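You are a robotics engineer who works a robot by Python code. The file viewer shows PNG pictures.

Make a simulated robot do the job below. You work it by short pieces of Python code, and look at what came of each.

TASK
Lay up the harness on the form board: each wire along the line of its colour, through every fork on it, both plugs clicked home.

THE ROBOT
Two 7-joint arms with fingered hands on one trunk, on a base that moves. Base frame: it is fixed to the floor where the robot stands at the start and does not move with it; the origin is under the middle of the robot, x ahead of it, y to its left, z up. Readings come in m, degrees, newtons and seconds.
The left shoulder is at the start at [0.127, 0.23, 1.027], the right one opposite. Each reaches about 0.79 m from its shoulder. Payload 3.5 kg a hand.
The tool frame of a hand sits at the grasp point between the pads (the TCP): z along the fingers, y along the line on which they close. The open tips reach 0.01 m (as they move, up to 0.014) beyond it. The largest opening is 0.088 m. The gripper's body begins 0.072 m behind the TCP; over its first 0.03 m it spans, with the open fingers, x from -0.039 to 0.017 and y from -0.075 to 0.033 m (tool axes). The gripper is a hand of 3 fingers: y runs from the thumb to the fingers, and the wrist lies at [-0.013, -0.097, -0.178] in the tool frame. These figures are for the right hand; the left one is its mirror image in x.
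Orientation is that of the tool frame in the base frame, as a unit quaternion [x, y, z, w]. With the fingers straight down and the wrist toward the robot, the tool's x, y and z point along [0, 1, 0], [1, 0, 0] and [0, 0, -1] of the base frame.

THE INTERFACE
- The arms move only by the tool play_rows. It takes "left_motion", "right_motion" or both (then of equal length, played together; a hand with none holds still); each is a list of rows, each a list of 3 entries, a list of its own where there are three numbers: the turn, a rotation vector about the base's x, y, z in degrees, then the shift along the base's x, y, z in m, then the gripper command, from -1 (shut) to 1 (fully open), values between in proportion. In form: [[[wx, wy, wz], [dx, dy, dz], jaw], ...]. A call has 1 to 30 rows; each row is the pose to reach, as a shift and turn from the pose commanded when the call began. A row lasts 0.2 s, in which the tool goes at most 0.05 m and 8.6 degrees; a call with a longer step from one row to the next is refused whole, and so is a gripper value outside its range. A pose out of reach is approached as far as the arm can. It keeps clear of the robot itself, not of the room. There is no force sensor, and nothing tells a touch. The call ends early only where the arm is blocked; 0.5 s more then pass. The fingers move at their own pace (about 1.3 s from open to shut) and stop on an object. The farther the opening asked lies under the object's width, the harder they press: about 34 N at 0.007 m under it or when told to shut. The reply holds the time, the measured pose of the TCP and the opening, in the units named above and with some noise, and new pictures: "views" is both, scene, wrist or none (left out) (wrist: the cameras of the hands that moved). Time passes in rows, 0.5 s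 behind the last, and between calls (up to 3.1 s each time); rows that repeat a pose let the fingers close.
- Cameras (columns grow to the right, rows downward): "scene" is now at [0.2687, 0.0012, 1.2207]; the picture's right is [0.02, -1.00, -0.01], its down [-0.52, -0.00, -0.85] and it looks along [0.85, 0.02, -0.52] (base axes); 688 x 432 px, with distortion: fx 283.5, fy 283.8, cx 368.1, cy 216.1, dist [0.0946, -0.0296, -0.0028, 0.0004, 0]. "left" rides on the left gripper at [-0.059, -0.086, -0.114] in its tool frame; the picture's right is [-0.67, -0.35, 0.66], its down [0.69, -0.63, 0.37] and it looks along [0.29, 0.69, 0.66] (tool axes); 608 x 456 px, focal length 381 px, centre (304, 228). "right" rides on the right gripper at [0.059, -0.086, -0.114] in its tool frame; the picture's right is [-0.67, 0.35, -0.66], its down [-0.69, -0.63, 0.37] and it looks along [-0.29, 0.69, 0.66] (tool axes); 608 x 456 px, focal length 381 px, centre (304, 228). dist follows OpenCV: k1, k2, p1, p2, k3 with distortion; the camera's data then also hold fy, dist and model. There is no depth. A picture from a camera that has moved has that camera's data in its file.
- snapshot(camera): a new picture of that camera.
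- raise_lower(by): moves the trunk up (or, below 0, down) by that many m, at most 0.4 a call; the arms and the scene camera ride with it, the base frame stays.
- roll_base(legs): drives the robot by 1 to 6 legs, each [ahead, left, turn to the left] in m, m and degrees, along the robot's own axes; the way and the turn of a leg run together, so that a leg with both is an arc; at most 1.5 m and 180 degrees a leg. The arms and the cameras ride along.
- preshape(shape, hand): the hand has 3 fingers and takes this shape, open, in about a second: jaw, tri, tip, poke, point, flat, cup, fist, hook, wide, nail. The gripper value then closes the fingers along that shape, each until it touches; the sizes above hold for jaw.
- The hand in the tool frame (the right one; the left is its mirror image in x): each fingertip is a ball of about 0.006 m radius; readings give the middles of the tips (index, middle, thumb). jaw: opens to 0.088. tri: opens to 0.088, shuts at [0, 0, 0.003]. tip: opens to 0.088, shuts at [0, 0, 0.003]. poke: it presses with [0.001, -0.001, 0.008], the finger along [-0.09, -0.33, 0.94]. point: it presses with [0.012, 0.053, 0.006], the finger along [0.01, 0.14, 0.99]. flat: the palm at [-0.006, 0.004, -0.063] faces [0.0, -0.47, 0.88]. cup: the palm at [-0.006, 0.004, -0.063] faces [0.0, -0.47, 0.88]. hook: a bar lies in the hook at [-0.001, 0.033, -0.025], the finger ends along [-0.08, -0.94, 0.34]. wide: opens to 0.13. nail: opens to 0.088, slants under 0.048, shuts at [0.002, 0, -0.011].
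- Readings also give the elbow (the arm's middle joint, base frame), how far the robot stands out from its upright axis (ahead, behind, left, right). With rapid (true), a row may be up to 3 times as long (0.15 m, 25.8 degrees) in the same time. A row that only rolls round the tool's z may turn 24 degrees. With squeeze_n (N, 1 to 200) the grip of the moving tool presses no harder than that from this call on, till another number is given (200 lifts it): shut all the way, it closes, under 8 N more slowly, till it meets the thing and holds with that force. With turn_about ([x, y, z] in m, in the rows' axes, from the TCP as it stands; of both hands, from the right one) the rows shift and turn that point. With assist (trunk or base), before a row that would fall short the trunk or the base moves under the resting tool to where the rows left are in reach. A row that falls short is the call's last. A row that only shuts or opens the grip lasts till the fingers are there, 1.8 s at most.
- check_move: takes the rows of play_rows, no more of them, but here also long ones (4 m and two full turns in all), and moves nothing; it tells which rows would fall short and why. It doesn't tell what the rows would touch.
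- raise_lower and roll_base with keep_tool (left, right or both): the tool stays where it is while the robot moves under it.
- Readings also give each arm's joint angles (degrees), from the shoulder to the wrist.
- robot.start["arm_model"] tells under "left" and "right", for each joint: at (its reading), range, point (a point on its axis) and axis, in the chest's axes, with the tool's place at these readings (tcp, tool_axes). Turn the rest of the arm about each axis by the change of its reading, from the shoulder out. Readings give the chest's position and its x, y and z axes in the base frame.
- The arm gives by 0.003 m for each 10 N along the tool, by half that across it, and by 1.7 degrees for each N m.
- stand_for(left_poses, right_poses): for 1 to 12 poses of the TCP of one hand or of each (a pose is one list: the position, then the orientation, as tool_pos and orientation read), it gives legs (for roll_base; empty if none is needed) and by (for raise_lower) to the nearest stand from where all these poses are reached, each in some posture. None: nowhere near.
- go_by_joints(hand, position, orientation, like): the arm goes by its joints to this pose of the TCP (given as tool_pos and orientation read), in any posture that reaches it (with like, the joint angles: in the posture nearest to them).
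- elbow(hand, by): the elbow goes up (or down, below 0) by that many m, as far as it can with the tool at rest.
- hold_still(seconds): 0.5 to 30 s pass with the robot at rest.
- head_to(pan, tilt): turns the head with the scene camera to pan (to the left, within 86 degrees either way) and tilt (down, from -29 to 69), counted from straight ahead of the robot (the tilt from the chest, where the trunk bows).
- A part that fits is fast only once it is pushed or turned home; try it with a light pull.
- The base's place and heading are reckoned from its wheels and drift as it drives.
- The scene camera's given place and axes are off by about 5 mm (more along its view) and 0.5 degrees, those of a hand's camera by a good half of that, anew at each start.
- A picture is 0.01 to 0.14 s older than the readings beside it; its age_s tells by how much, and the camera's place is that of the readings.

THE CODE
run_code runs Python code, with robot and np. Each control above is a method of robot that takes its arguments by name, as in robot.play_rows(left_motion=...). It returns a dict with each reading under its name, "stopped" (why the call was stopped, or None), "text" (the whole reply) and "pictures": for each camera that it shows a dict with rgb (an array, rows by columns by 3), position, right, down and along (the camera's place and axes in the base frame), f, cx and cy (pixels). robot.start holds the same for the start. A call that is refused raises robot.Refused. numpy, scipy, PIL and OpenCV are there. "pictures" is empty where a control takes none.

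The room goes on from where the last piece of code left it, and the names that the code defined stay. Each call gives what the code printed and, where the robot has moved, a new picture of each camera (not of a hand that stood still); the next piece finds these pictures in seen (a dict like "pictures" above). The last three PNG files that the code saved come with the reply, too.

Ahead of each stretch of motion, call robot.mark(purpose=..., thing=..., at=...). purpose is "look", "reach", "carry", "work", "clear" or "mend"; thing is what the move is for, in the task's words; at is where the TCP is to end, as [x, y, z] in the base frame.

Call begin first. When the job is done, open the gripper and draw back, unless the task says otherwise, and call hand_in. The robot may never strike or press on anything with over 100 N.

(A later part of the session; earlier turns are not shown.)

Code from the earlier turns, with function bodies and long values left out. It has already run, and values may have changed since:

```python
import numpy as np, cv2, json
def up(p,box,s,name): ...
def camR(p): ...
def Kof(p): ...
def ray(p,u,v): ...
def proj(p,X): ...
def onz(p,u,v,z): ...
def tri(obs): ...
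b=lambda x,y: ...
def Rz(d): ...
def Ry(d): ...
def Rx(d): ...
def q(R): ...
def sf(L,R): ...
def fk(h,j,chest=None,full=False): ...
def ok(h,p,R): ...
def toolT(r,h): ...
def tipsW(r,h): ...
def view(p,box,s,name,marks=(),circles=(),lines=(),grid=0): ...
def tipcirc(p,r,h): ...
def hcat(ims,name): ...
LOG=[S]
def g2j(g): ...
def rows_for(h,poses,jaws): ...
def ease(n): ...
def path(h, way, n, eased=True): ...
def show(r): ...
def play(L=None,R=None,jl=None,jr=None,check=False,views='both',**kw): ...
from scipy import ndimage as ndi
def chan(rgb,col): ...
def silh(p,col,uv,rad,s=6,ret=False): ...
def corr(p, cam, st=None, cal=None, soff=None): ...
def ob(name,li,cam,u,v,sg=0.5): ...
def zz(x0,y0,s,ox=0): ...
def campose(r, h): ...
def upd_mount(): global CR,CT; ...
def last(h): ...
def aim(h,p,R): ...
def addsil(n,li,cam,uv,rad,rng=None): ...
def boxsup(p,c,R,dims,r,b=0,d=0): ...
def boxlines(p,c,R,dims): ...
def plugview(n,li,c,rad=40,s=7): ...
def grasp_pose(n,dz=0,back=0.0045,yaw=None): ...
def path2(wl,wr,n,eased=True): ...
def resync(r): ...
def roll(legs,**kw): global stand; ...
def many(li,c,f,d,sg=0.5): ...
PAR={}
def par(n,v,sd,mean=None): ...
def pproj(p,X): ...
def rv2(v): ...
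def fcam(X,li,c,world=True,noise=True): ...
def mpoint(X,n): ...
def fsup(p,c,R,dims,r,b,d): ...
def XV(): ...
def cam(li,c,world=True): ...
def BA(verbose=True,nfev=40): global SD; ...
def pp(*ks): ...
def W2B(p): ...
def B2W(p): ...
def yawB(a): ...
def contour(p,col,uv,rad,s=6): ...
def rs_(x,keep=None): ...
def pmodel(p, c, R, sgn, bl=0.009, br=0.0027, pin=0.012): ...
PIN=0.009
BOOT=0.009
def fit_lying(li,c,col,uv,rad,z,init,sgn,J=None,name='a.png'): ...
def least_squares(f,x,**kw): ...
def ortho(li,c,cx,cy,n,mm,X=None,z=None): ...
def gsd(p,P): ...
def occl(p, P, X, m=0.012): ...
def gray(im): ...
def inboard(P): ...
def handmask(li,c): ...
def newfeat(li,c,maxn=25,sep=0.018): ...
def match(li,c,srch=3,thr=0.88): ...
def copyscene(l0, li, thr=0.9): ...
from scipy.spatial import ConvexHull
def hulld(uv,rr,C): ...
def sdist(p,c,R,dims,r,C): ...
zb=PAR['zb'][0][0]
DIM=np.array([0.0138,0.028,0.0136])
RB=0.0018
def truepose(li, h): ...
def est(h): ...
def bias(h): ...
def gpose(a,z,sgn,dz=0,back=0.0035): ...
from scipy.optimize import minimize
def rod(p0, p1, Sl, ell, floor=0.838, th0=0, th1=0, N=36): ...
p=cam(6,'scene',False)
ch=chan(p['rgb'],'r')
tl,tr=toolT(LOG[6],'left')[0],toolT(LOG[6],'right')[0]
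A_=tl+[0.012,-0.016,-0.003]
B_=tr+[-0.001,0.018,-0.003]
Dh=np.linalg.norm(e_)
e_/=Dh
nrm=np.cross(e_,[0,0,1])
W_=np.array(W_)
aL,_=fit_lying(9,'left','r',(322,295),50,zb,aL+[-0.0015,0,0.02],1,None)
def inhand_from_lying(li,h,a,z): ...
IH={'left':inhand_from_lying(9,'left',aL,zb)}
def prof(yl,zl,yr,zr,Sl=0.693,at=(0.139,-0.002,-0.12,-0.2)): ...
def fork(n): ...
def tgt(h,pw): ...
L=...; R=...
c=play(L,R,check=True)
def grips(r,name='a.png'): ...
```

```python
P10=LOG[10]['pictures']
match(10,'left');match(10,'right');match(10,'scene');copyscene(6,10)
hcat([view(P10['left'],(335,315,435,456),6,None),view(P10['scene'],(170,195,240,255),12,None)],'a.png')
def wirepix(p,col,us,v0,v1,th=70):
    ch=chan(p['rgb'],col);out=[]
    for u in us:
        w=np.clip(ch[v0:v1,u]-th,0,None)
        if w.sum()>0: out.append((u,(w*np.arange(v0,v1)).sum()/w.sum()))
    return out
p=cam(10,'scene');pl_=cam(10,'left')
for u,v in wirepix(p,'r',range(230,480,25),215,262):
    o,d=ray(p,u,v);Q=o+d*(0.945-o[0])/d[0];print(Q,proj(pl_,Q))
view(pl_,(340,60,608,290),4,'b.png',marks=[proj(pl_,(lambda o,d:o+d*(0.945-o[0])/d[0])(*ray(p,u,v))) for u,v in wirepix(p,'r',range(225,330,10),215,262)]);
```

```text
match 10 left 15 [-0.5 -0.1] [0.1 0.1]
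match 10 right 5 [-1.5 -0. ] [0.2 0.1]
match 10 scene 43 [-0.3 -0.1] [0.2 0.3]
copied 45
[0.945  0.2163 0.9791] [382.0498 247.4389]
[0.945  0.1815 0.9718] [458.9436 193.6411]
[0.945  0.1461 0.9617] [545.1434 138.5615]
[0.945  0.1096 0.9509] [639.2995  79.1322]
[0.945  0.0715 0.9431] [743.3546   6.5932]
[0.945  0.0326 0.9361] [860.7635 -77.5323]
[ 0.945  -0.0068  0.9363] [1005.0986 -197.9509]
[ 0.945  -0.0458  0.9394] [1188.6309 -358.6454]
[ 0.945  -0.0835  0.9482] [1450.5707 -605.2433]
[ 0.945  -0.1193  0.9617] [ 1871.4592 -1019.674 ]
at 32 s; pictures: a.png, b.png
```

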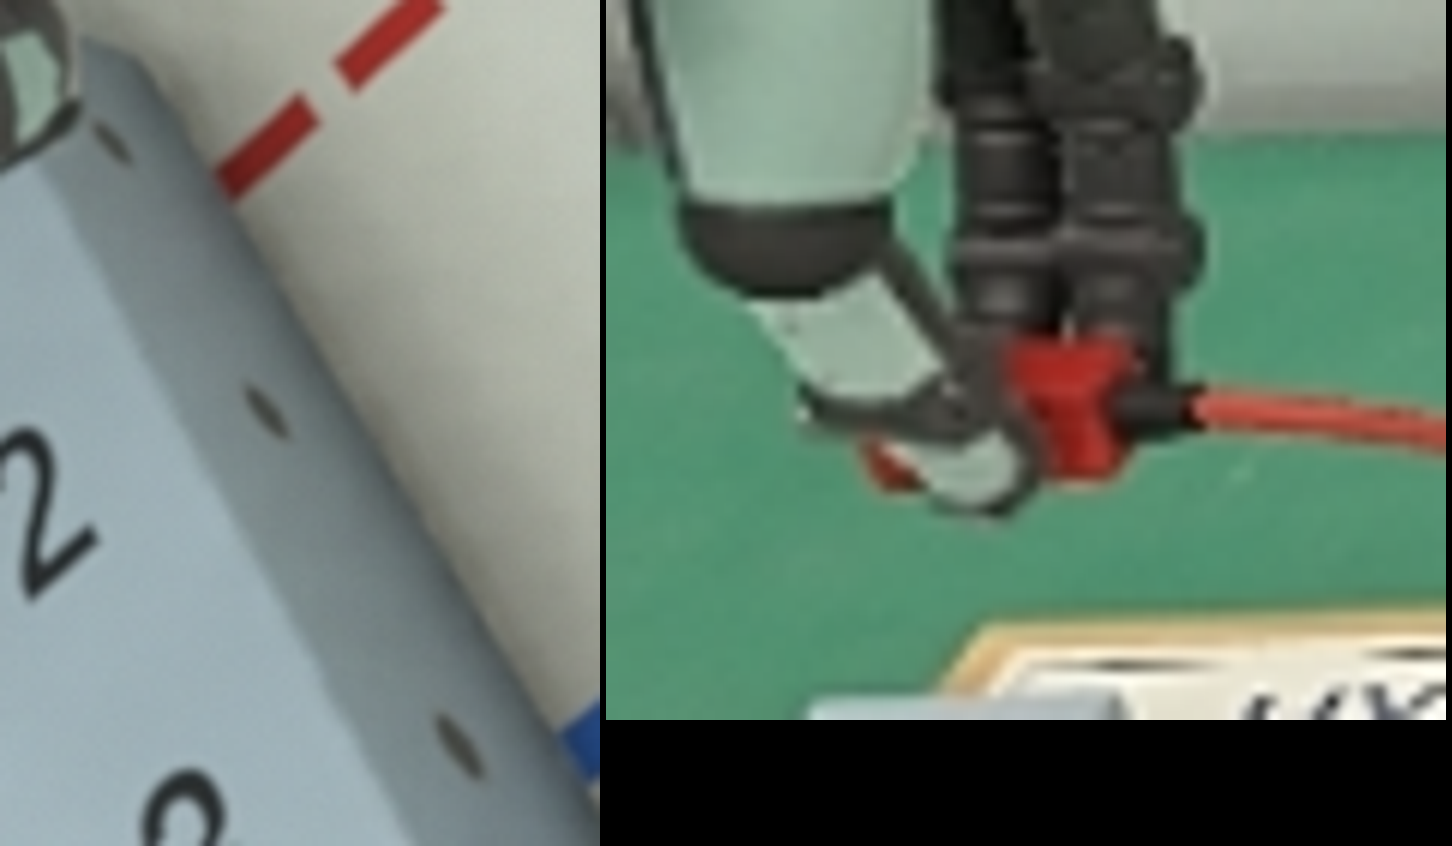

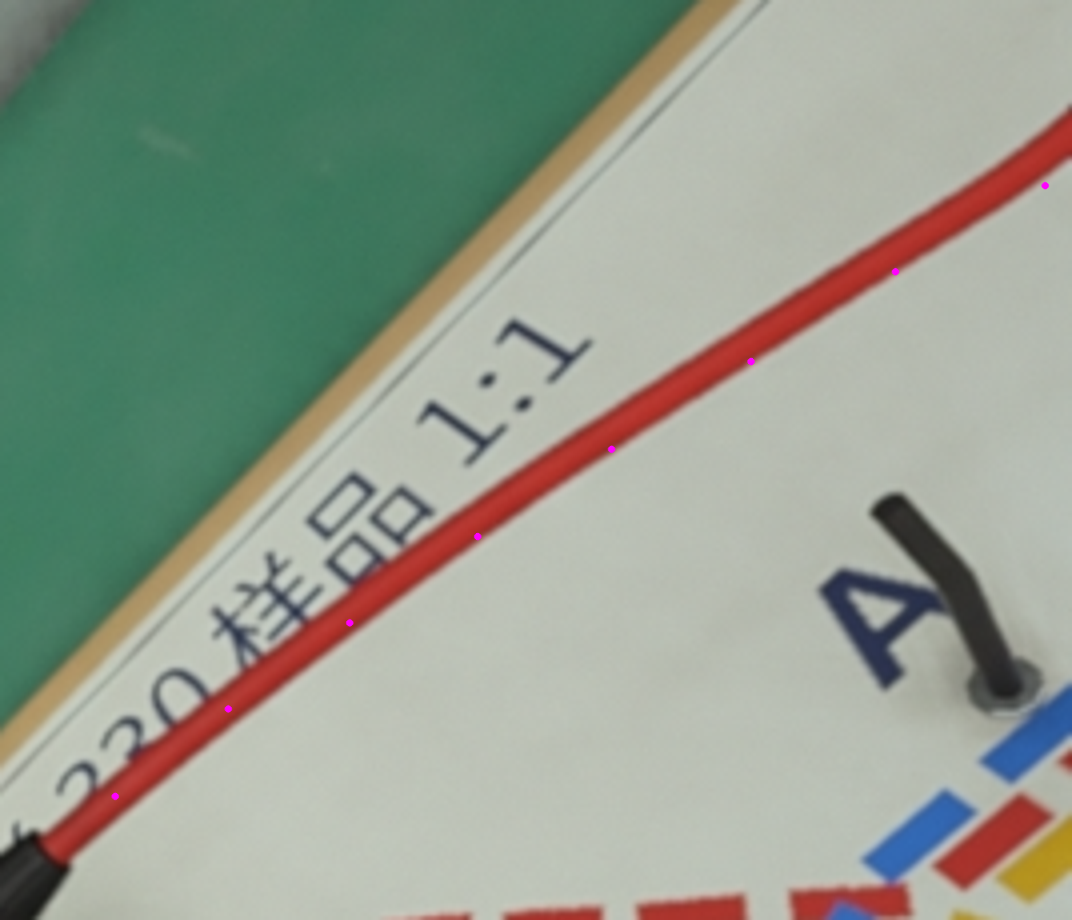

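```python
many(10,'left',zz(335,315,6),{'H1h':(114,143),'H2h':(267,412),'H3h':(460,745)},0.35)
many(10,'left',zz(340,60,4),{'Af':(1004,686)},0.5)
BA();pp('hz','zb','H','head','yaw','calleft')
BR=[0.0040,0.0028]
CIR=np.c_[np.cos(np.linspace(0,2*np.pi,24,endpoint=False)),np.zeros(24),np.sin(np.linspace(0,2*np.pi,24,endpoint=False))]
def bootpts(c,R,sgn,br=None,bl=None):
    br=BR if br is None else br;bl=BOOT if bl is None else bl
    return c+np.vstack([CIR*br[0]+[0,-sgn*DIM[1]/2,0],CIR*br[1]+[0,-sgn*(DIM[1]/2+bl),0]])@R.T
def bootedges(rgb,p,c,R,sgn,sr=3):
    uv,_=pproj(p,bootpts(c,R,sgn));hv=ConvexHull(uv).vertices;A=uv[hv];B=np.roll(A,-1,0);f=cv2.GaussianBlur(rgb.astype(np.float32),(0,0),0.5).max(2);out=[];ts=np.arange(-sr-2,sr+2.01,0.25)
    ax=pproj(p,np.array([c,c-sgn*R[:,1]*0.03]))[0];ax=(ax[1]-ax[0])/np.linalg.norm(ax[1]-ax[0])
    for a,b_ in zip(A,B):
        E=b_-a;Ln=np.linalg.norm(E);N=np.array([E[1],-E[0]])/Ln
        if N@ax>0.6: continue
        for t in (np.arange(max(1,int(Ln)))+.5)/max(1,int(Ln)):
            P=a+t*E;pr=ndi.map_coordinates(f,(P+ts[:,None]*N)[:,::-1].T,order=3,mode='nearest',prefilter=False);g=np.gradient(pr)*4;k=8+g[8:-8].argmax()
            if k in(8,len(ts)-9) or g[k]<14 or pr[k-8]>75: continue
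            out.append(np.r_[P+(ts[k]+0.25*(g[k-1]-g[k+1])/2/(g[k-1]+g[k+1]-2*g[k]))*N,N])
    return np.array(out).reshape(-1,4)
def toolcam(h):
    # the hand camera in its tool frame
    d=PAR['cal'+h][0];return CT[h]+CR[h].T@d[:3],rv2(d[3:])@CR[h],(381.,381.,304.,228.,None)
def fit_hand(li,h,col,ref=None,seed=None,sd=(0.002,0.001,0.0015,0.12,0.04,0.12),draw='a.png',free_boot=False,store=True):
    sgn=1 if h=='left' else -1;c0,R0=ref or IH[h];p=toolcam(h);pic=LOG[li]['pictures'][h]
    if seed is None: seed=pproj(p,c0+R0@[0.001,-sgn*0.009,0.0068])[0][0]
    C=contour(pic,col,seed,50);tips=np.array(LOG[li][h+'_fingertips'])
    # x: shift (tool), turn about tool x (roll), tool z (yaw), tool y (pitch)
    def pose(x): return c0+x[:3],rv2([x[3],x[5],x[4]])@R0
    def f(x,k=None,Bd=None):
        c,R=pose(x);d,al=sdist(p,c,R,DIM,RB,C)
        if k is None: return d,al
        uv,_=pproj(p,bootpts(c,R,sgn,*((x[6:8],None) if free_boot else ())));db=hulld(uv,np.zeros(len(uv)),Bd)[0] if len(Bd) else []
        return np.r_[d[k]/0.5,np.array(db)/0.6,x[:6]/sd]
    x=np.r_[np.zeros(6),BR] if free_boot else np.zeros(6)
    for th,al0,sr in((5,0.85,4),(2.5,0.92,3),(1.3,0.95,2),(0.8,0.95,1.5)):
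        d,al=f(x);k=(d>-th)&(al>al0);Bd=bootedges(pic['rgb'],p,*pose(x),sgn,sr);s=least_squares(f,x,args=(k,Bd),loss='soft_l1',f_scale=1);x=s.x
    c,R=pose(x);cov=np.linalg.inv(s.jac.T@s.jac);tipf=lambda x:pose(x)[0]+sgn*pose(x)[1][:,1]*(DIM[1]/2+PIN)
    Jt=np.array([(tipf(x+1e-5*np.eye(len(x))[i])-tipf(x))/1e-5 for i in range(len(x))]).T
    print(h,'shift mm',np.round(x[:3]*1000,1),'roll,yaw,pitch',np.round(np.degrees(x[3:6]),1),x[6:],'n',k.sum(),len(Bd),'rms',round(np.std(s.fun),2),'\n centre',c,'axis',sgn*R[:,1],'pin tip',tipf(x),'sd',np.round(np.sqrt(np.diag(Jt@cov@Jt.T))*1000,1),'fingers mid y',round((tips[:2,1].mean()+tips[2,1])/2,4))
    pc=dict(pic);pc['position']=p[0];pc['right'],pc['down'],pc['along']=p[1];ls,ms=pmodel(pc,c,R,sgn,pin=PIN);u=proj(pc,c)
    im=view(pc,(u[0]-55,u[1]-55,u[0]+55,u[1]+55),7,draw,lines=ls,marks=ms,circles=[(a,b_,0.25) for a,b_ in np.vstack([C[k,:2],Bd[:,:2]])])
    return (c,R),x,im
aL,_=fit_lying(9,'left','r',(322,295),50,PAR['zb'][0][0],aL,1,None,name=None);IH['left']=inhand_from_lying(9,'left',aL,PAR['zb'][0][0])
o9,x9,i9=fit_hand(9,'left','r',sd=(0.002,0.001,0.0003,0.01,0.04,0.01),free_boot=True);BR=list(x9[6:8])
o9,x9,i9=fit_hand(9,'left','r')
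o10,x10,i10=fit_hand(10,'left','r');hcat([i9,i10],'a.png')
t,R_=truepose(10,'left');p=cam(10,'scene',False);ls,ms=pmodel(p,t+R_@o10[0],R_@o10[1],1,pin=PIN);view(p,(170,195,240,255),12,'b.png',lines=ls,marks=ms);
```

```text
cost 215.1 n 2224 it 12
[(('k41', 8, 'scene'), 2.6), (('sil', 'rL', 0, 'scene'), 2.6), (('sil', 'rL', 1, 'left'), 2.3), (('sil', 'rR', 2, 'right'), 3.3), (('sil', 'rL', 2, 'left'), 3.3), (('prior', 'calright'), 2.2), (('prior', 'v1left'), 2.3)]
hz [0.8611] sd [0.0007]
zb [0.8363] sd [0.0007]
H [0.9352 0.2984 0.0018] sd [0.0011 0.0006 0.0031]
head [0.038  0.0793 0.044 ] sd [0.0001 0.0002 0.0003]
yaw [0.0566] sd [0.0033]
calleft [ 0.0005 -0.0003 -0.0066 -0.0013  0.0009  0.0019] sd [0.0004 0.0004 0.0008 0.0011 0.0011 0.001 ]
plug [0.8218 0.2357] yaw 3.9 n 63 rms 0.13
left shift mm [-0. -0. -0.] roll,yaw,pitch [ 0.  -0.2  0.5] [0.0043 0.0029] n 62 57 rms 0.31 
 centre [ 0.0037 -0.0028  0.0034] axis [ 0.9976 -0.0694 -0.0119] pin tip [ 0.0267 -0.0044  0.0031] sd [0.1 0.3 0.4] fingers mid y -0.0027
left shift mm [-0.  -0.2 -0.2] roll,yaw,pitch [-0.  -0.9  1.3] [] n 63 59 rms 0.31 
 centre [ 0.0038 -0.003   0.0032] axis [ 0.9964 -0.0811 -0.0274] pin tip [ 0.0267 -0.0049  0.0026] sd [0.2 0.6 0.7] fingers mid y -0.0027
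left shift mm [0.8 0.9 0.2] roll,yaw,pitch [ 3.9 -0.8  1.5] [] n 61 61 rms 0.48 
 centre [ 0.0045 -0.0019  0.0036] axis [ 0.9964 -0.0782 -0.0357] pin tip [ 0.0275 -0.0037  0.0028] sd [0.2 0.6 0.7] fingers mid y -0.0024
at 32 s; pictures: a.png, b.png
```

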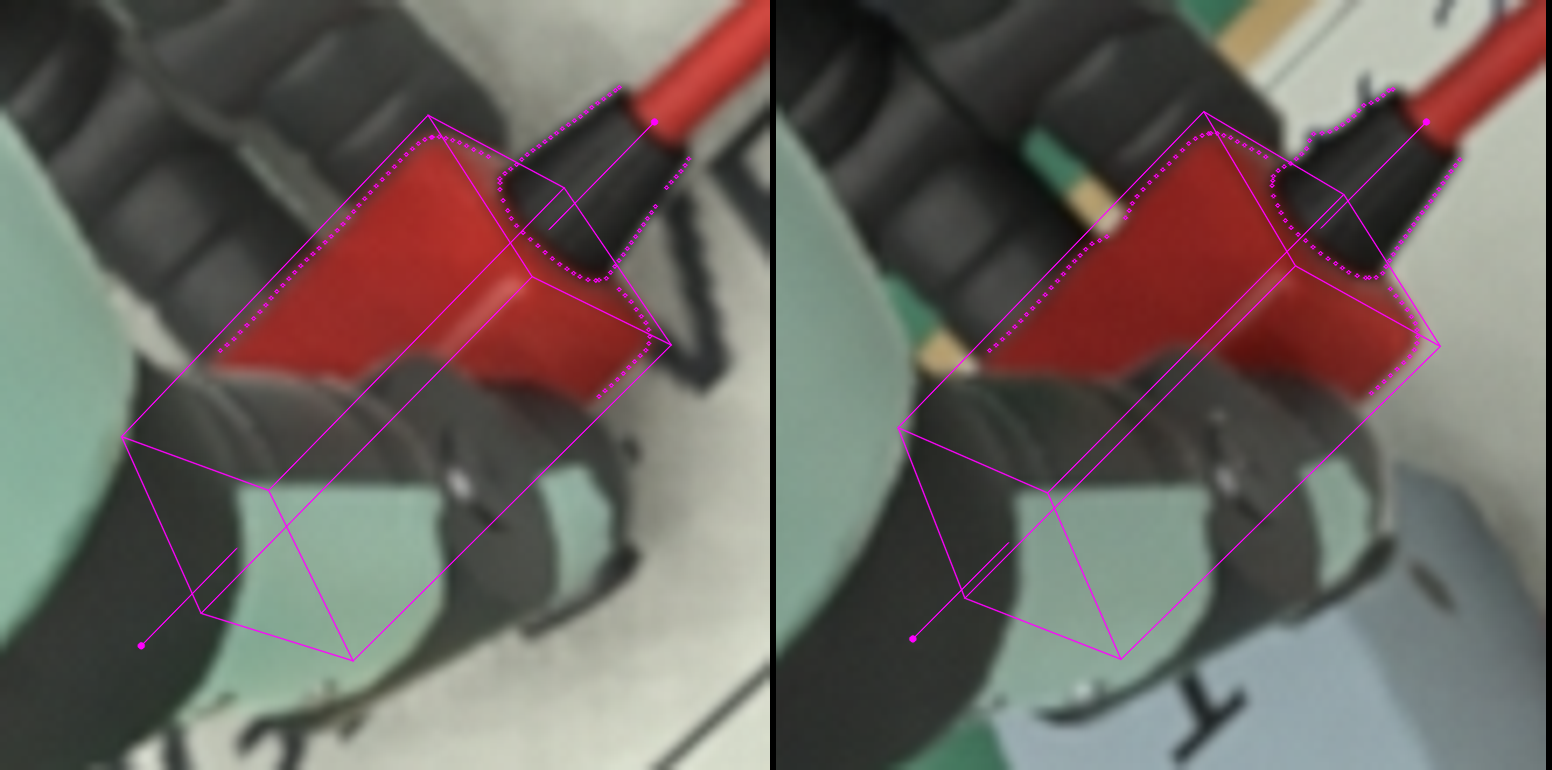

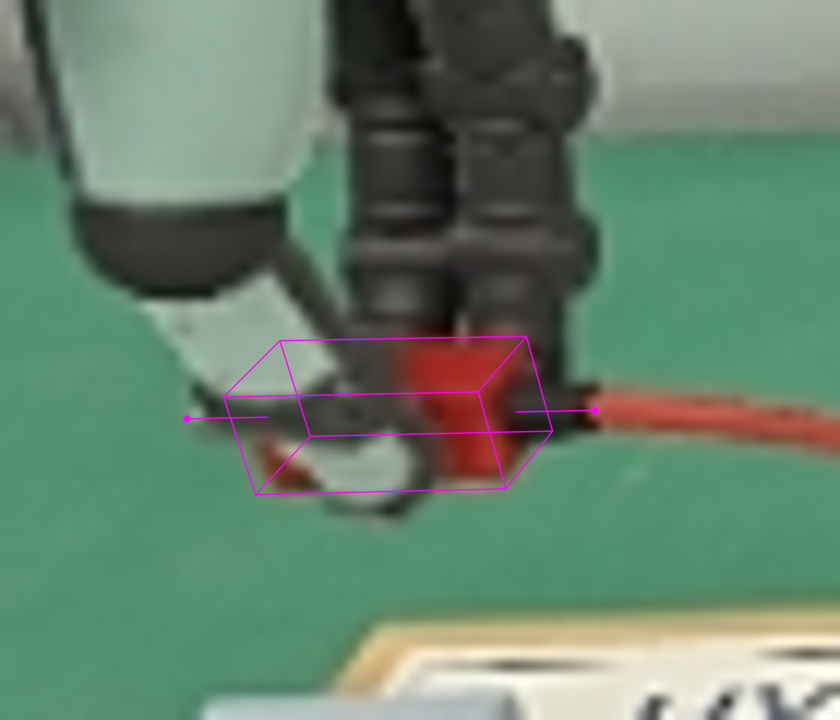

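```python
def socket(n):
    X=XV();b='H' if n[0]=='H' else n;a=X[b][2]+X['yaw'][0];ax=np.array([-np.sin(a),np.cos(a),0])*(1 if b=='H' else -1)
    P=mpoint(X,n+'h');return W2B(P),W2B(P+ax)-W2B(P)
def minrot(a,b_):
    v=np.cross(a,b_);s=np.linalg.norm(v);return rv2(v/s*np.arctan2(s,a@b_)) if s>1e-9 else np.eye(3)
def ins_pose(h,n,gap,ih=None,Rcur=None):
    # true tool pose with the pin tip 'gap' before the mouth (below 0: inside)
    sgn=1 if h=='left' else -1;c,R=ih or IH[h];P,ax=socket(n);Rt=est(h)[1] if Rcur is None else Rcur
    Rt=minrot(Rt@R[:,1]*sgn,ax)@Rt;tip=c+sgn*R[:,1]*(DIM[1]/2+PIN);return P-gap*ax-Rt@tip,Rt
def pin_err(h,n,ih=None):
    sgn=1 if h=='left' else -1;c,R=ih or IH[h];P,ax=socket(n);t,Rt=est(h);tip=t+Rt@(c+sgn*R[:,1]*(DIM[1]/2+PIN));d=tip-P;side=np.array([ax[1],-ax[0],0])*sgn;a=Rt@R[:,1]*sgn
    print('pin tip: depth %.1f far %.1f up %.1f mm; axis far %.1f up %.1f deg'%(d@ax*1000,d@side*1000,d[2]*1000,np.degrees(a@side),np.degrees(a[2])));return d
IH['left']=((o10[0]+[0,-0.0004,0]),minrot(o10[1][:,1],np.array([0.997,-0.072,-0.022])/np.linalg.norm([0.997,-0.072,-0.022]))@o10[1])
g=aim('left',*ins_pose('left','H1',0.008));print(g[0],socket('H1'))
L,R=path2([(tgt('left',[0.944,0.255,0.892]),None),g],[(tgt('right',[0.945,-0.28,1.185]),None),(tgt('right',[0.945,-0.275,1.185]),None)],14)
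c=play(L,R,check=True)
if 'every row is in reach' in c['text']:
    r=play(L,R);grips(r)
```

```text
[1.0037 0.2652 0.8628] (array([0.9954, 0.3022, 0.8611]), array([-0.0545,  0.9985,  0.    ]))
every row is in reach
left fingertips at the last pose, as now bent (base frame): [[1.008, 0.261, 0.861], [1.007, 0.276, 0.86], [0.986, 0.267, 0.861]]
right fingertips at the last pose, as now bent (base frame): [[0.939, -0.27, 1.187], [0.965, -0.283, 1.177], [0.949, -0.278, 1.187]]
t 35.9 stopped None base [0.322, 0.0008, 0.0] chest [0.3964, 0.001, 1.0055]
left [0.9991 0.2661 0.8621] err mm [-4.6  0.9 -0.7] rot [-0.01 -0.05 -0.22] gap 0.0087 elbow [0.6617, 0.4574, 1.0517] j [99.3, 76.0, -74.7, 95.7, 88.2, -68.4, 69.3]
right [ 0.9481 -0.2731  1.1864] err mm [-3.2  1.3  2.6] rot [-0.09  0.14 -0.17] gap 0.0 elbow [0.6894, -0.3777, 1.1419] j [122.8, 61.3, -37.7, 64.4, 122.8, -139.4, 75.2]
LOG 11
[[-0.0049, 0.0088, 0.0027], [0.0089, 0.0082, 0.0034], [-0.0005, -0.0128, 0.0019]]
[[0.0039, -0.0069, -0.001], [-0.0113, 0.0183, 0.0089], [-0.0051, 0.0016, -0.0006]]
at 36 s; pictures: scene, right, left, a.png
```

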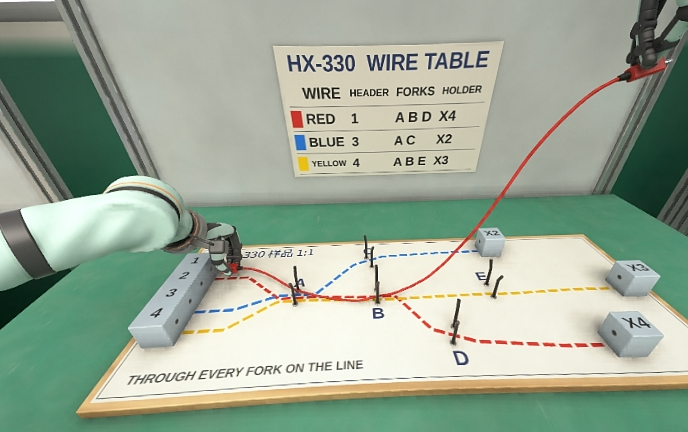

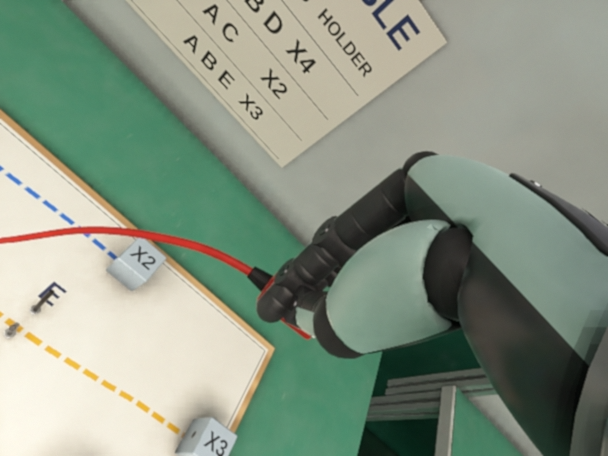

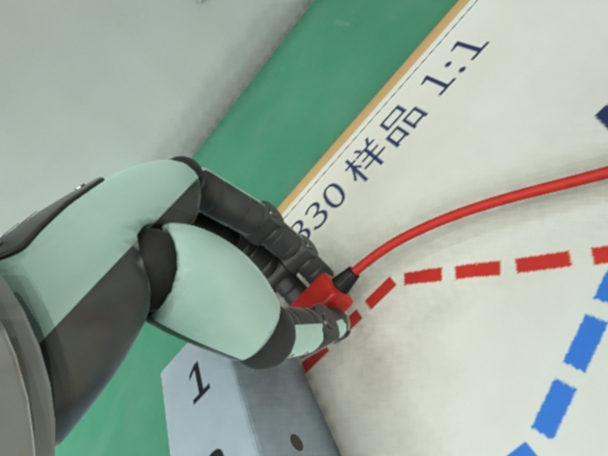

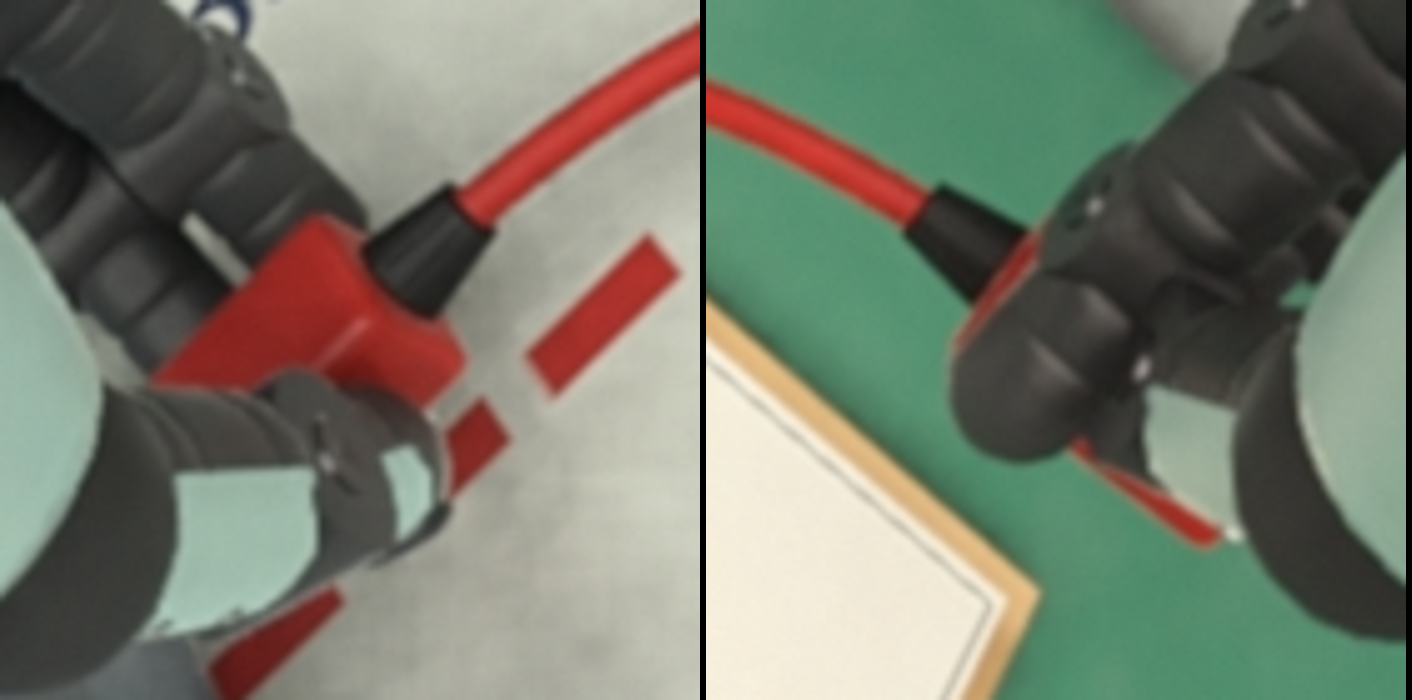

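```python
def holepix(li,c,n,rad=None):
    p=cam(li,c);M=mpoint(XV(),n+'h');u,v=proj(p,M);rad=rad or int(p['f']*0.0028/np.linalg.norm(M-p['position'])*1.3+4)
    x0,y0=int(u-rad),int(v-rad);g=p['rgb'][y0:y0+2*rad+2,x0:x0+2*rad+2].astype(float)[...,2]
    g=cv2.resize(g,None,fx=4,fy=4,interpolation=cv2.INTER_CUBIC);yy,xx=np.mgrid[:g.shape[0],:g.shape[1]]
    bg=np.median(g);m=g<(bg+g.min())/2;lab,k=ndi.label(m);m=lab==lab[np.unravel_index(g.argmin(),g.shape)]
    uv=np.array([(xx[m].mean()+.5)/4-.5+x0,(yy[m].mean()+.5)/4-.5+y0]);print(n,'hole',uv,'pred',u,v,'area',m.sum()/16,'major',np.sqrt(np.linalg.eigvalsh(np.cov(xx[m],yy[m])))[1]/p['f']*((M-p['position'])@p['along'])*1000);return uv
ob('H2h',11,'left',*holepix(11,'left','H2'),sg=0.3)
newfeat(10,'left',8,0.012);match(6,'left');match(11,'left');match(11,'right');match(11,'scene');copyscene(10,11)
BA();pp('hz','zb','H','v11left')
o,x,im=fit_hand(11,'left','r')
pin_err('left','H1');pin_err('left','H1',o);print(est('left')[0],toolT(LOG[11],'left')[0],campose(LOG[11],'left')[0])
t,R_=est('left');p=cam(11,'scene',False);ls,ms=pmodel(p,t+R_@o[0],R_@o[1],1,pin=PIN);view(p,(185,235,255,295),12,'b.png',lines=ls,marks=ms+[proj(p,socket('H1')[0])]);
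view(LOG[11]['pictures']['scene'],(230,225,480,335),6,'c.png');
```

```text
H2 hole [296.2254 442.0902] pred 293.9306201107391 441.4114701175832 area 144.75 major 6.93047642539748
match 6 left 1 [0.1 0. ] [0. 0.]
match 11 left 8 [-0.9 -1.2] [0.1 0.1]
match 11 right 8 [0.6 0. ] [0.2 0.2]
match 11 scene 42 [-0.2 -0.2] [0.2 0.3]
copied 41
cost 227.2 n 2460 it 3
[(('k41', 8, 'scene'), 2.7), (('sil', 'rL', 0, 'scene'), 2.6), (('sil', 'rL', 1, 'left'), 2.3), (('sil', 'rR', 2, 'right'), 3.4), (('sil', 'rL', 2, 'left'), 3.3), (('prior', 'calright'), 2.2), (('prior', 'v1left'), 2.3), (('prior', 'v6left'), 2.2)]
hz [0.8613] sd [0.0007]
zb [0.8364] sd [0.0007]
H [0.935  0.2982 0.0017] sd [0.001  0.0006 0.0031]
v11left [-0.0006  0.0001  0.0005  0.0003  0.0008  0.0004] sd [0.0003 0.0003 0.0003 0.001  0.0011 0.0009]
left shift mm [-0.8  0.1 -0.3] roll,yaw,pitch [-1.9  0.4  0.3] [] n 65 60 rms 0.31 
 centre [ 0.0038 -0.0022  0.0033] axis [ 0.9975 -0.0665 -0.0255] pin tip [ 0.0267 -0.0038  0.0027] sd [0.2 0.5 0.6] fingers mid y -0.0022
pin tip: depth -8.1 far -0.6 up -1.3 mm; axis far 0.1 up 0.1 deg
pin tip: depth -8.9 far -0.4 up -0.9 mm; axis far 0.4 up 0.4 deg
[0.9983 0.2663 0.8637] [0.9991 0.2661 0.8621] [0.9979 0.2656 0.8635]
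at 36 s; pictures: a.png, b.png, c.png
```

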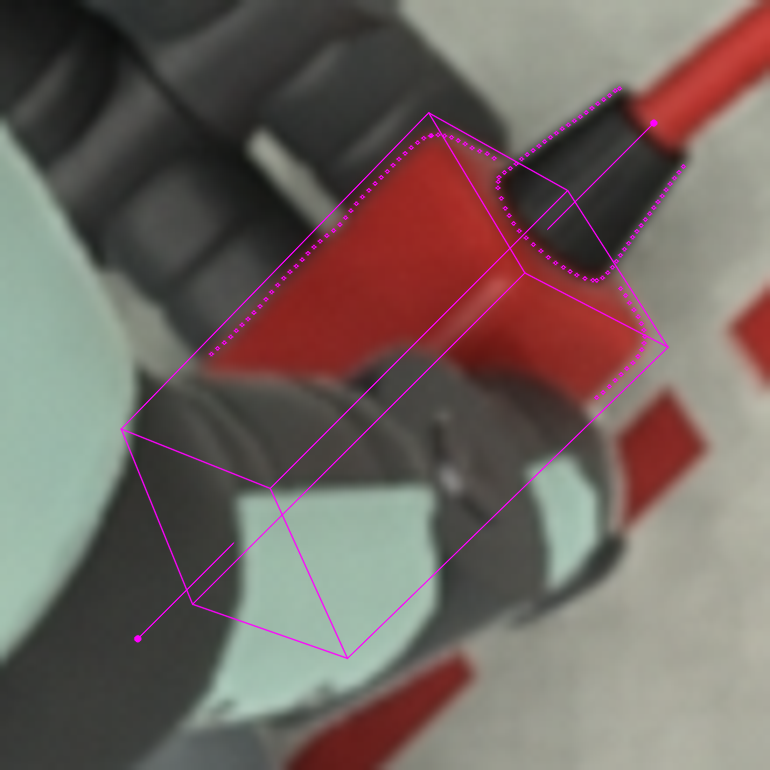

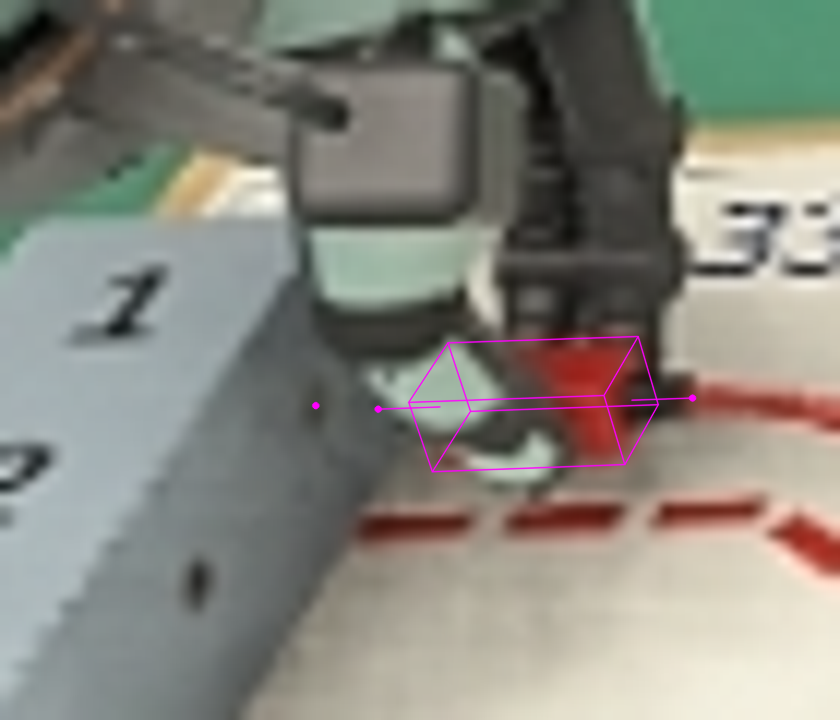

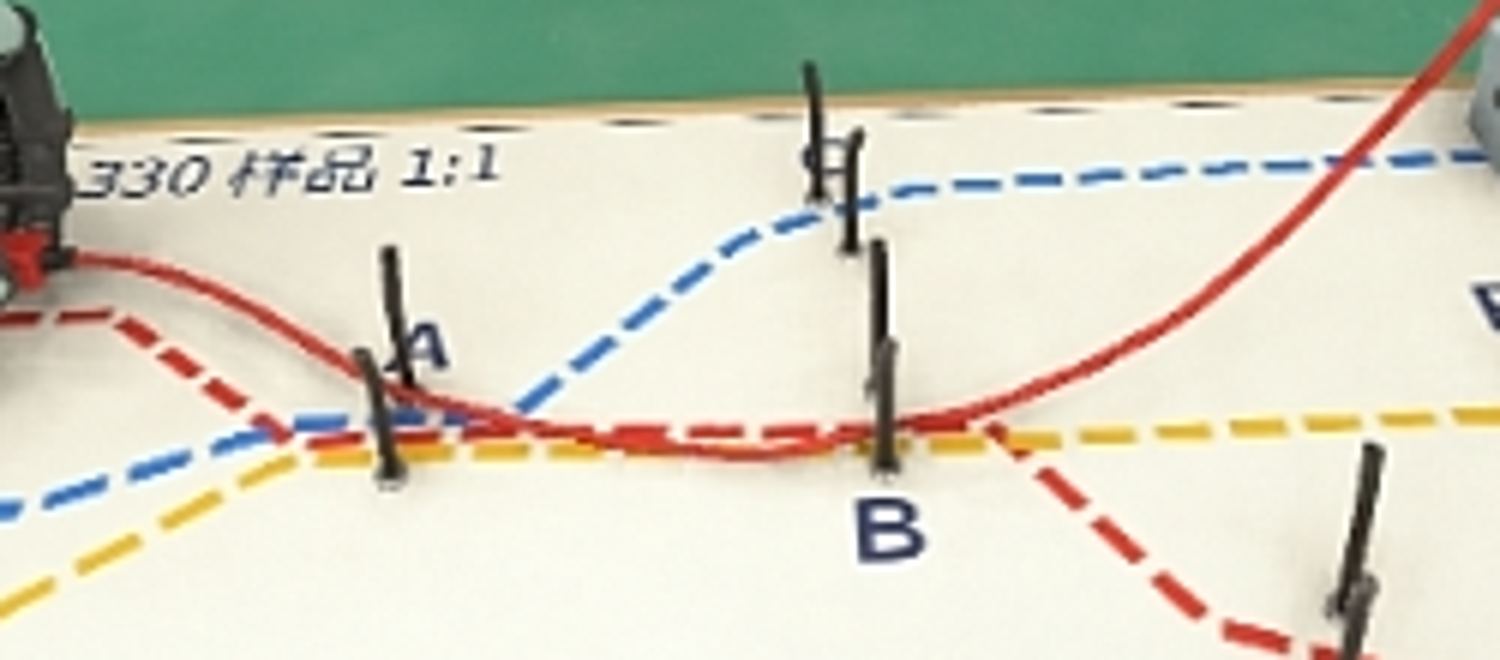

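```python
IH['left']=o
robot.mark(purpose='work',thing='red plug into header port 1',at=[float(v) for v in ins_pose('left','H1',-PIN)[0]])
g1=aim('left',*ins_pose('left','H1',0.004));g2=aim('left',*ins_pose('left','H1',0.0));g3=aim('left',*ins_pose('left','H1',-0.004))
r=play([g1,g2,g3],None);li=len(LOG)-1;print(r['left_fingertips'])
def after(li,h,n,col,hole=None,scene=True):
    if hole:
        try: ob(hole+'h',li,h,*holepix(li,h,hole),sg=0.3)
        except Exception as e: print('no hole',e)
    match(li,h);BA(False)
    o,x,im=fit_hand(li,h,col,draw=None);pin_err(h,n,o);print(est(h)[0],toolT(LOG[li],h)[0],'bias',bias(h)[0])
    t,R_=est(h);p=cam(li,'scene',False);ls,ms=pmodel(p,t+R_@o[0],R_@o[1],1 if h=='left' else -1,pin=PIN);u=proj(p,t)
    hcat([im,view(p,(u[0]-35,u[1]-32,u[0]+35,u[1]+32),12,None,marks=ms+[proj(p,socket(n)[0])])],'a.png');return o
o=after(li,'left','H1','r')
```

```text
t 37.0 stopped None base [0.322, 0.0008, -0.1] chest [0.3952, 0.0007, 1.0086]
left [0.9998 0.2784 0.8646] err mm [-3.8  0.3  0.7] rot [-0.32 -0.02 -0.17] gap 0.0088 elbow [0.6511, 0.4561, 1.0591] j [99.2, 77.1, -75.9, 94.6, 88.9, -66.1, 67.2]
right [ 0.947  -0.2741  1.1847] err mm [-4.3  0.3  0.9] rot [-0.09  0.14 -0.17] gap 0.0 elbow [0.6909, -0.3768, 1.1398] j [120.7, 60.1, -34.4, 64.8, 121.9, -141.5, 76.3]
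LOG 12
[[-0.0049, 0.0088, 0.0027], [0.0089, 0.0082, 0.0034], [-0.0005, -0.0138, 0.0027]]
match 12 left 7 [ 0.2 -0. ] [0.1 0.1]
left shift mm [-2.  -2.6 -3.1] roll,yaw,pitch [  1.7 -16.3  17.1] [] n 69 53 rms 1.34 
 centre [ 0.0017 -0.0048  0.0002] axis [ 0.8883 -0.333  -0.3165] pin tip [ 0.0221 -0.0125 -0.0071] sd [0.5 0.8 0.9] fingers mid y -0.0026
pin tip: depth -0.8 far -8.4 up 10.6 mm; axis far -16.3 up 16.0 deg
[0.9992 0.2782 0.8659] [0.9998 0.2784 0.8646] bias [-0.0044  0.0001  0.002 ]
at 37 s; pictures: scene, left, a.png
```

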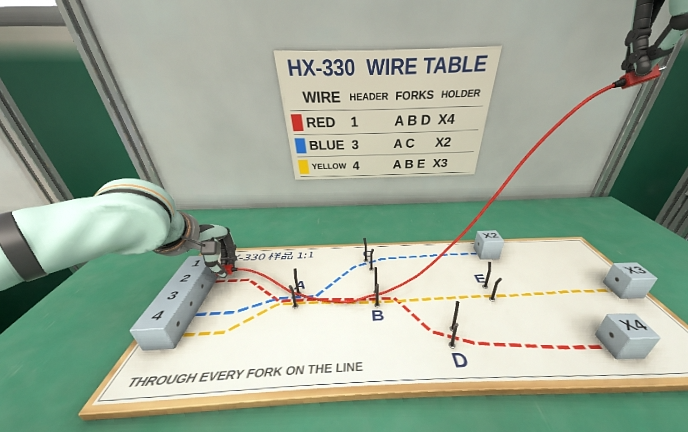

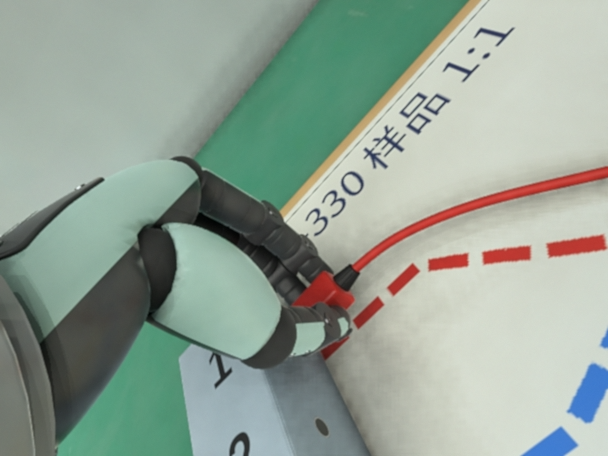

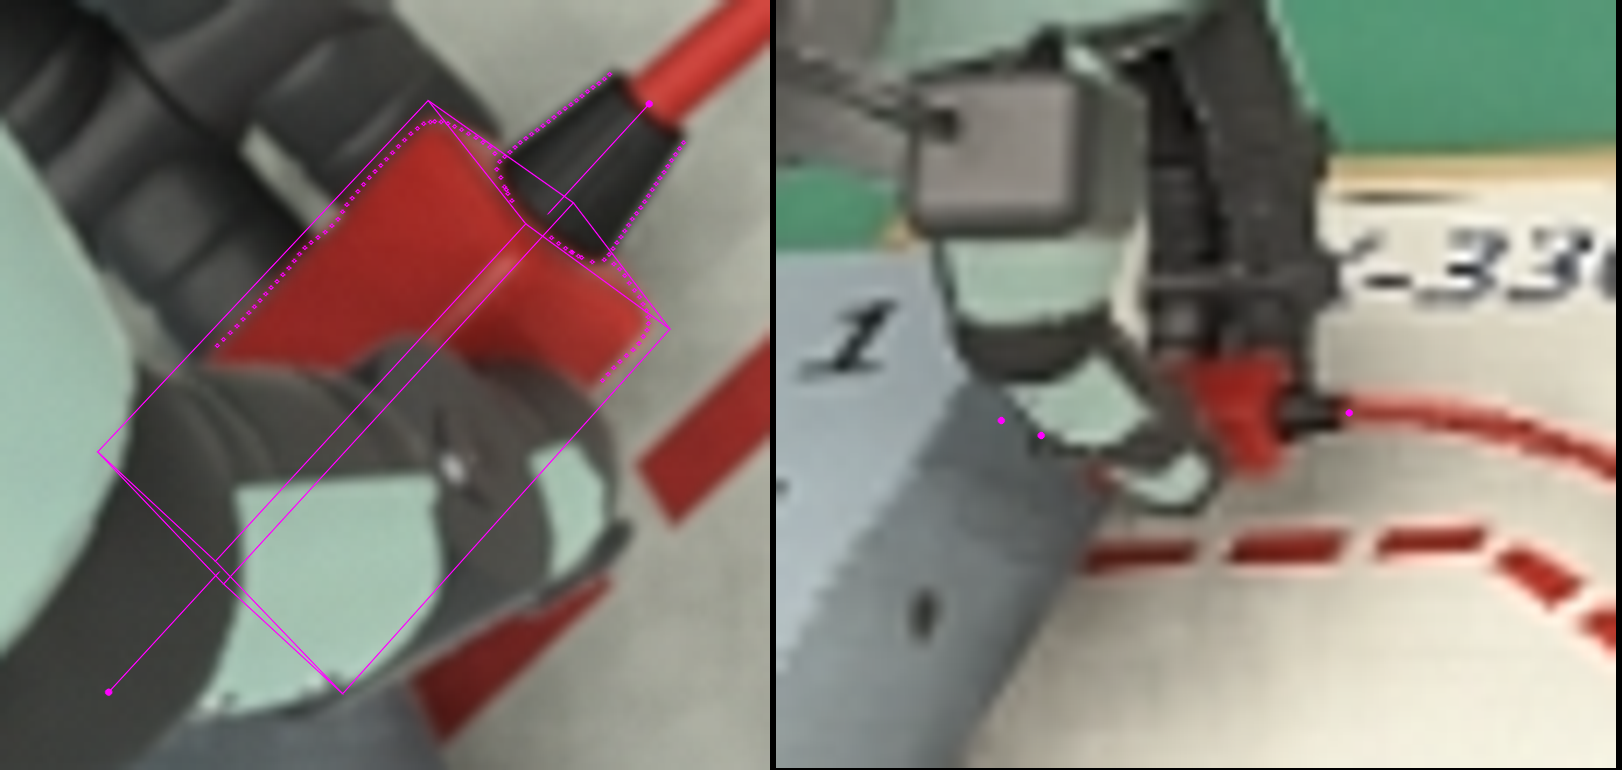

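```python
ob('H2h',12,'left',*holepix(12,'left','H2'),sg=0.3);BA(False)
def shifted(ih,d): return ih[0]+np.array(d),ih[1]
o,x,im=fit_hand(12,'left','r',ref=shifted(IH['left'],[-0.0015,0,0]),sd=(0.002,0.0007,0.001,0.08,0.025,0.06),draw=None);pin_err('left','H1',o);pin_err('left','H1')
hcat([view(LOG[11]['pictures']['left'],(280,245,380,365),6,None),view(LOG[12]['pictures']['left'],(280,245,380,365),6,None),im],'a.png')
```

```text
H2 hole [321.4964 426.7708] pred 322.2171149343577 426.62130551365385 area 130.875 major 6.937210040035652
left shift mm [ 0.6 -0.   0. ] roll,yaw,pitch [-0.3 -2.5  0.7] [] n 66 61 rms 0.36 
 centre [ 0.0028 -0.0023  0.0033] axis [ 0.9933 -0.1108 -0.0364] pin tip [ 0.0257 -0.0048  0.0025] sd [0.2 0.5 0.6] fingers mid y -0.0026
pin tip: depth 1.9 far -0.2 up 1.0 mm; axis far -2.6 up 0.3 deg
pin tip: depth 2.8 far 1.0 up 0.8 mm; axis far -0.0 up -0.3 deg
at 37 s; pictures: a.png
```

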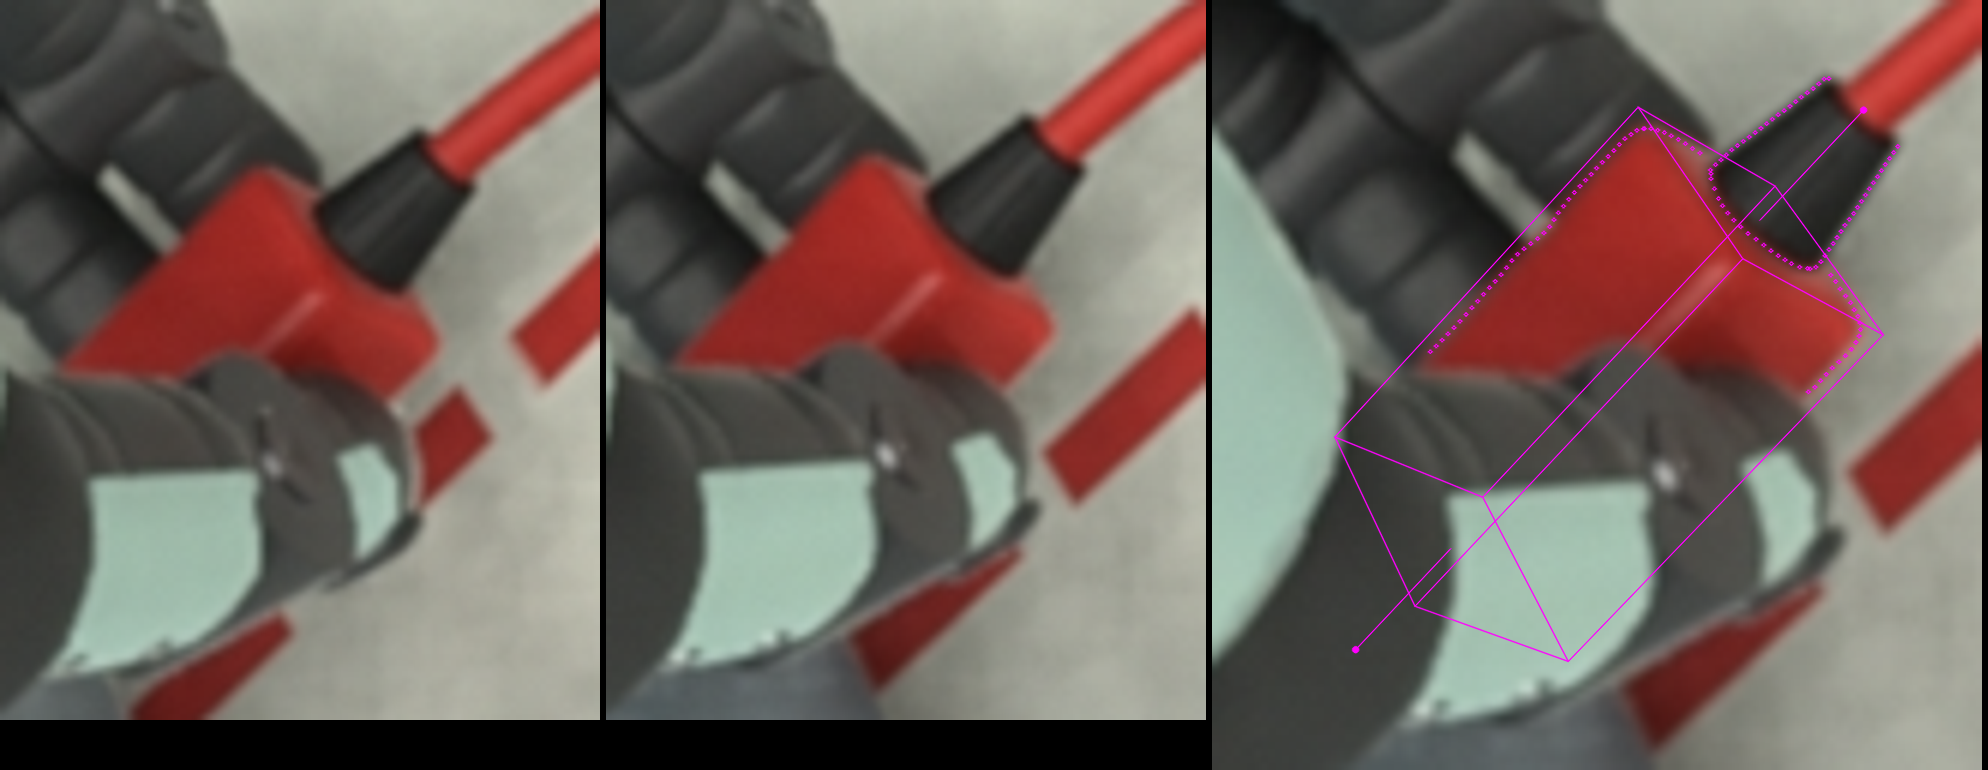

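```python
L=[aim('left',*ins_pose('left','H1',-d)) for d in(0.004,0.006,0.008,0.010,0.0115)]
r=play(L,None);li=len(LOG)-1;print(r['left_fingertips'])
def best_fit(li,h,col,ref=None,sd=(0.002,0.0007,0.001,0.08,0.025,0.06),shifts=(0,-0.002,-0.004,-0.006)):
    import io,contextlib
    sgn=1 if h=='left' else -1;res_=[];ref=ref or IH[h]
    for s in shifts:
        buf=io.StringIO()
        try:
            with contextlib.redirect_stdout(buf): o,x,im=fit_hand(li,h,col,ref=shifted(ref,[s*sgn,0,0]),sd=sd,draw=None)
        except Exception as e: continue
        t=buf.getvalue();rms=float(t.split('rms')[1].split()[0]);n=sum(map(int,t.split(' n ')[1].split()[:2]));res_.append((rms+20/n,t,o,im))
    b_=min(res_,key=lambda a:a[0]);print(b_[1],end='');return b_[2],b_[3]
def after(li,h,n,col,hole=None,**kw):
    if hole:
        try: ob(hole+'h',li,h,*holepix(li,h,hole),sg=0.3)
        except Exception as e: print('no hole',e)
    match(li,h);BA(False)
    o,im=best_fit(li,h,col,**kw);pin_err(h,n,o);print('if unmoved in hand:',end=' ');pin_err(h,n);print(est(h)[0],toolT(LOG[li],h)[0],'bias',bias(h)[0])
    t,R_=est(h);p=cam(li,'scene',False);ls,ms=pmodel(p,t+R_@o[0],R_@o[1],1 if h=='left' else -1,pin=PIN);u=proj(p,t)
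    hcat([im,view(p,(u[0]-35,u[1]-32,u[0]+35,u[1]+32),12,None,marks=ms+[proj(p,socket(n)[0])])],'a.png');return o
o=after(li,'left','H1','r','H2')
```

```text
t 38.1 stopped None base [0.3221, 0.0008, -0.1] chest [0.395, -0.0008, 1.0084]
left [0.9978 0.2823 0.8648] err mm [-4.3 -4.4  1.8] rot [-0.16  0.04 -0.27] gap 0.0093 elbow [0.6485, 0.461, 1.0592] j [98.7, 77.8, -75.8, 94.7, 89.1, -65.7, 66.2]
right [ 0.947  -0.2751  1.1855] err mm [-4.3 -0.7  1.7] rot [ 0.08  0.14 -0.16] gap 0.0 elbow [0.691, -0.3782, 1.14] j [120.8, 60.1, -34.4, 64.9, 121.9, -141.5, 76.4]
LOG 13
[[-0.0049, 0.0088, 0.0027], [0.0089, 0.0082, 0.0034], [-0.0025, -0.0115, 0.0027]]
H2 hole [329.8187 414.6346] pred 329.7379874343258 413.37347024515606 area 124.0625 major 6.826464387509106
match 13 left 7 [-0.5  0.1] [0.1 0.1]
left shift mm [ 0.2  0.1 -1.2] roll,yaw,pitch [-2.2 -3.6  3.3] [] n 71 63 rms 0.44 
 centre [-0.0001 -0.0021  0.0021] axis [ 0.9883 -0.1313 -0.0791] pin tip [ 0.0227 -0.0051  0.0003] sd [0.2 0.6 0.7] fingers mid y -0.0015
pin tip: depth 4.4 far -1.8 up 2.5 mm; axis far -3.7 up 3.0 deg
if unmoved in hand: pin tip: depth 8.2 far -0.0 up 0.0 mm; axis far 0.1 up 0.0 deg
[0.9979 0.2835 0.8649] [0.9978 0.2823 0.8648] bias [-0.0043 -0.0032  0.0019]
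at 38 s; pictures: scene, left, a.png
```

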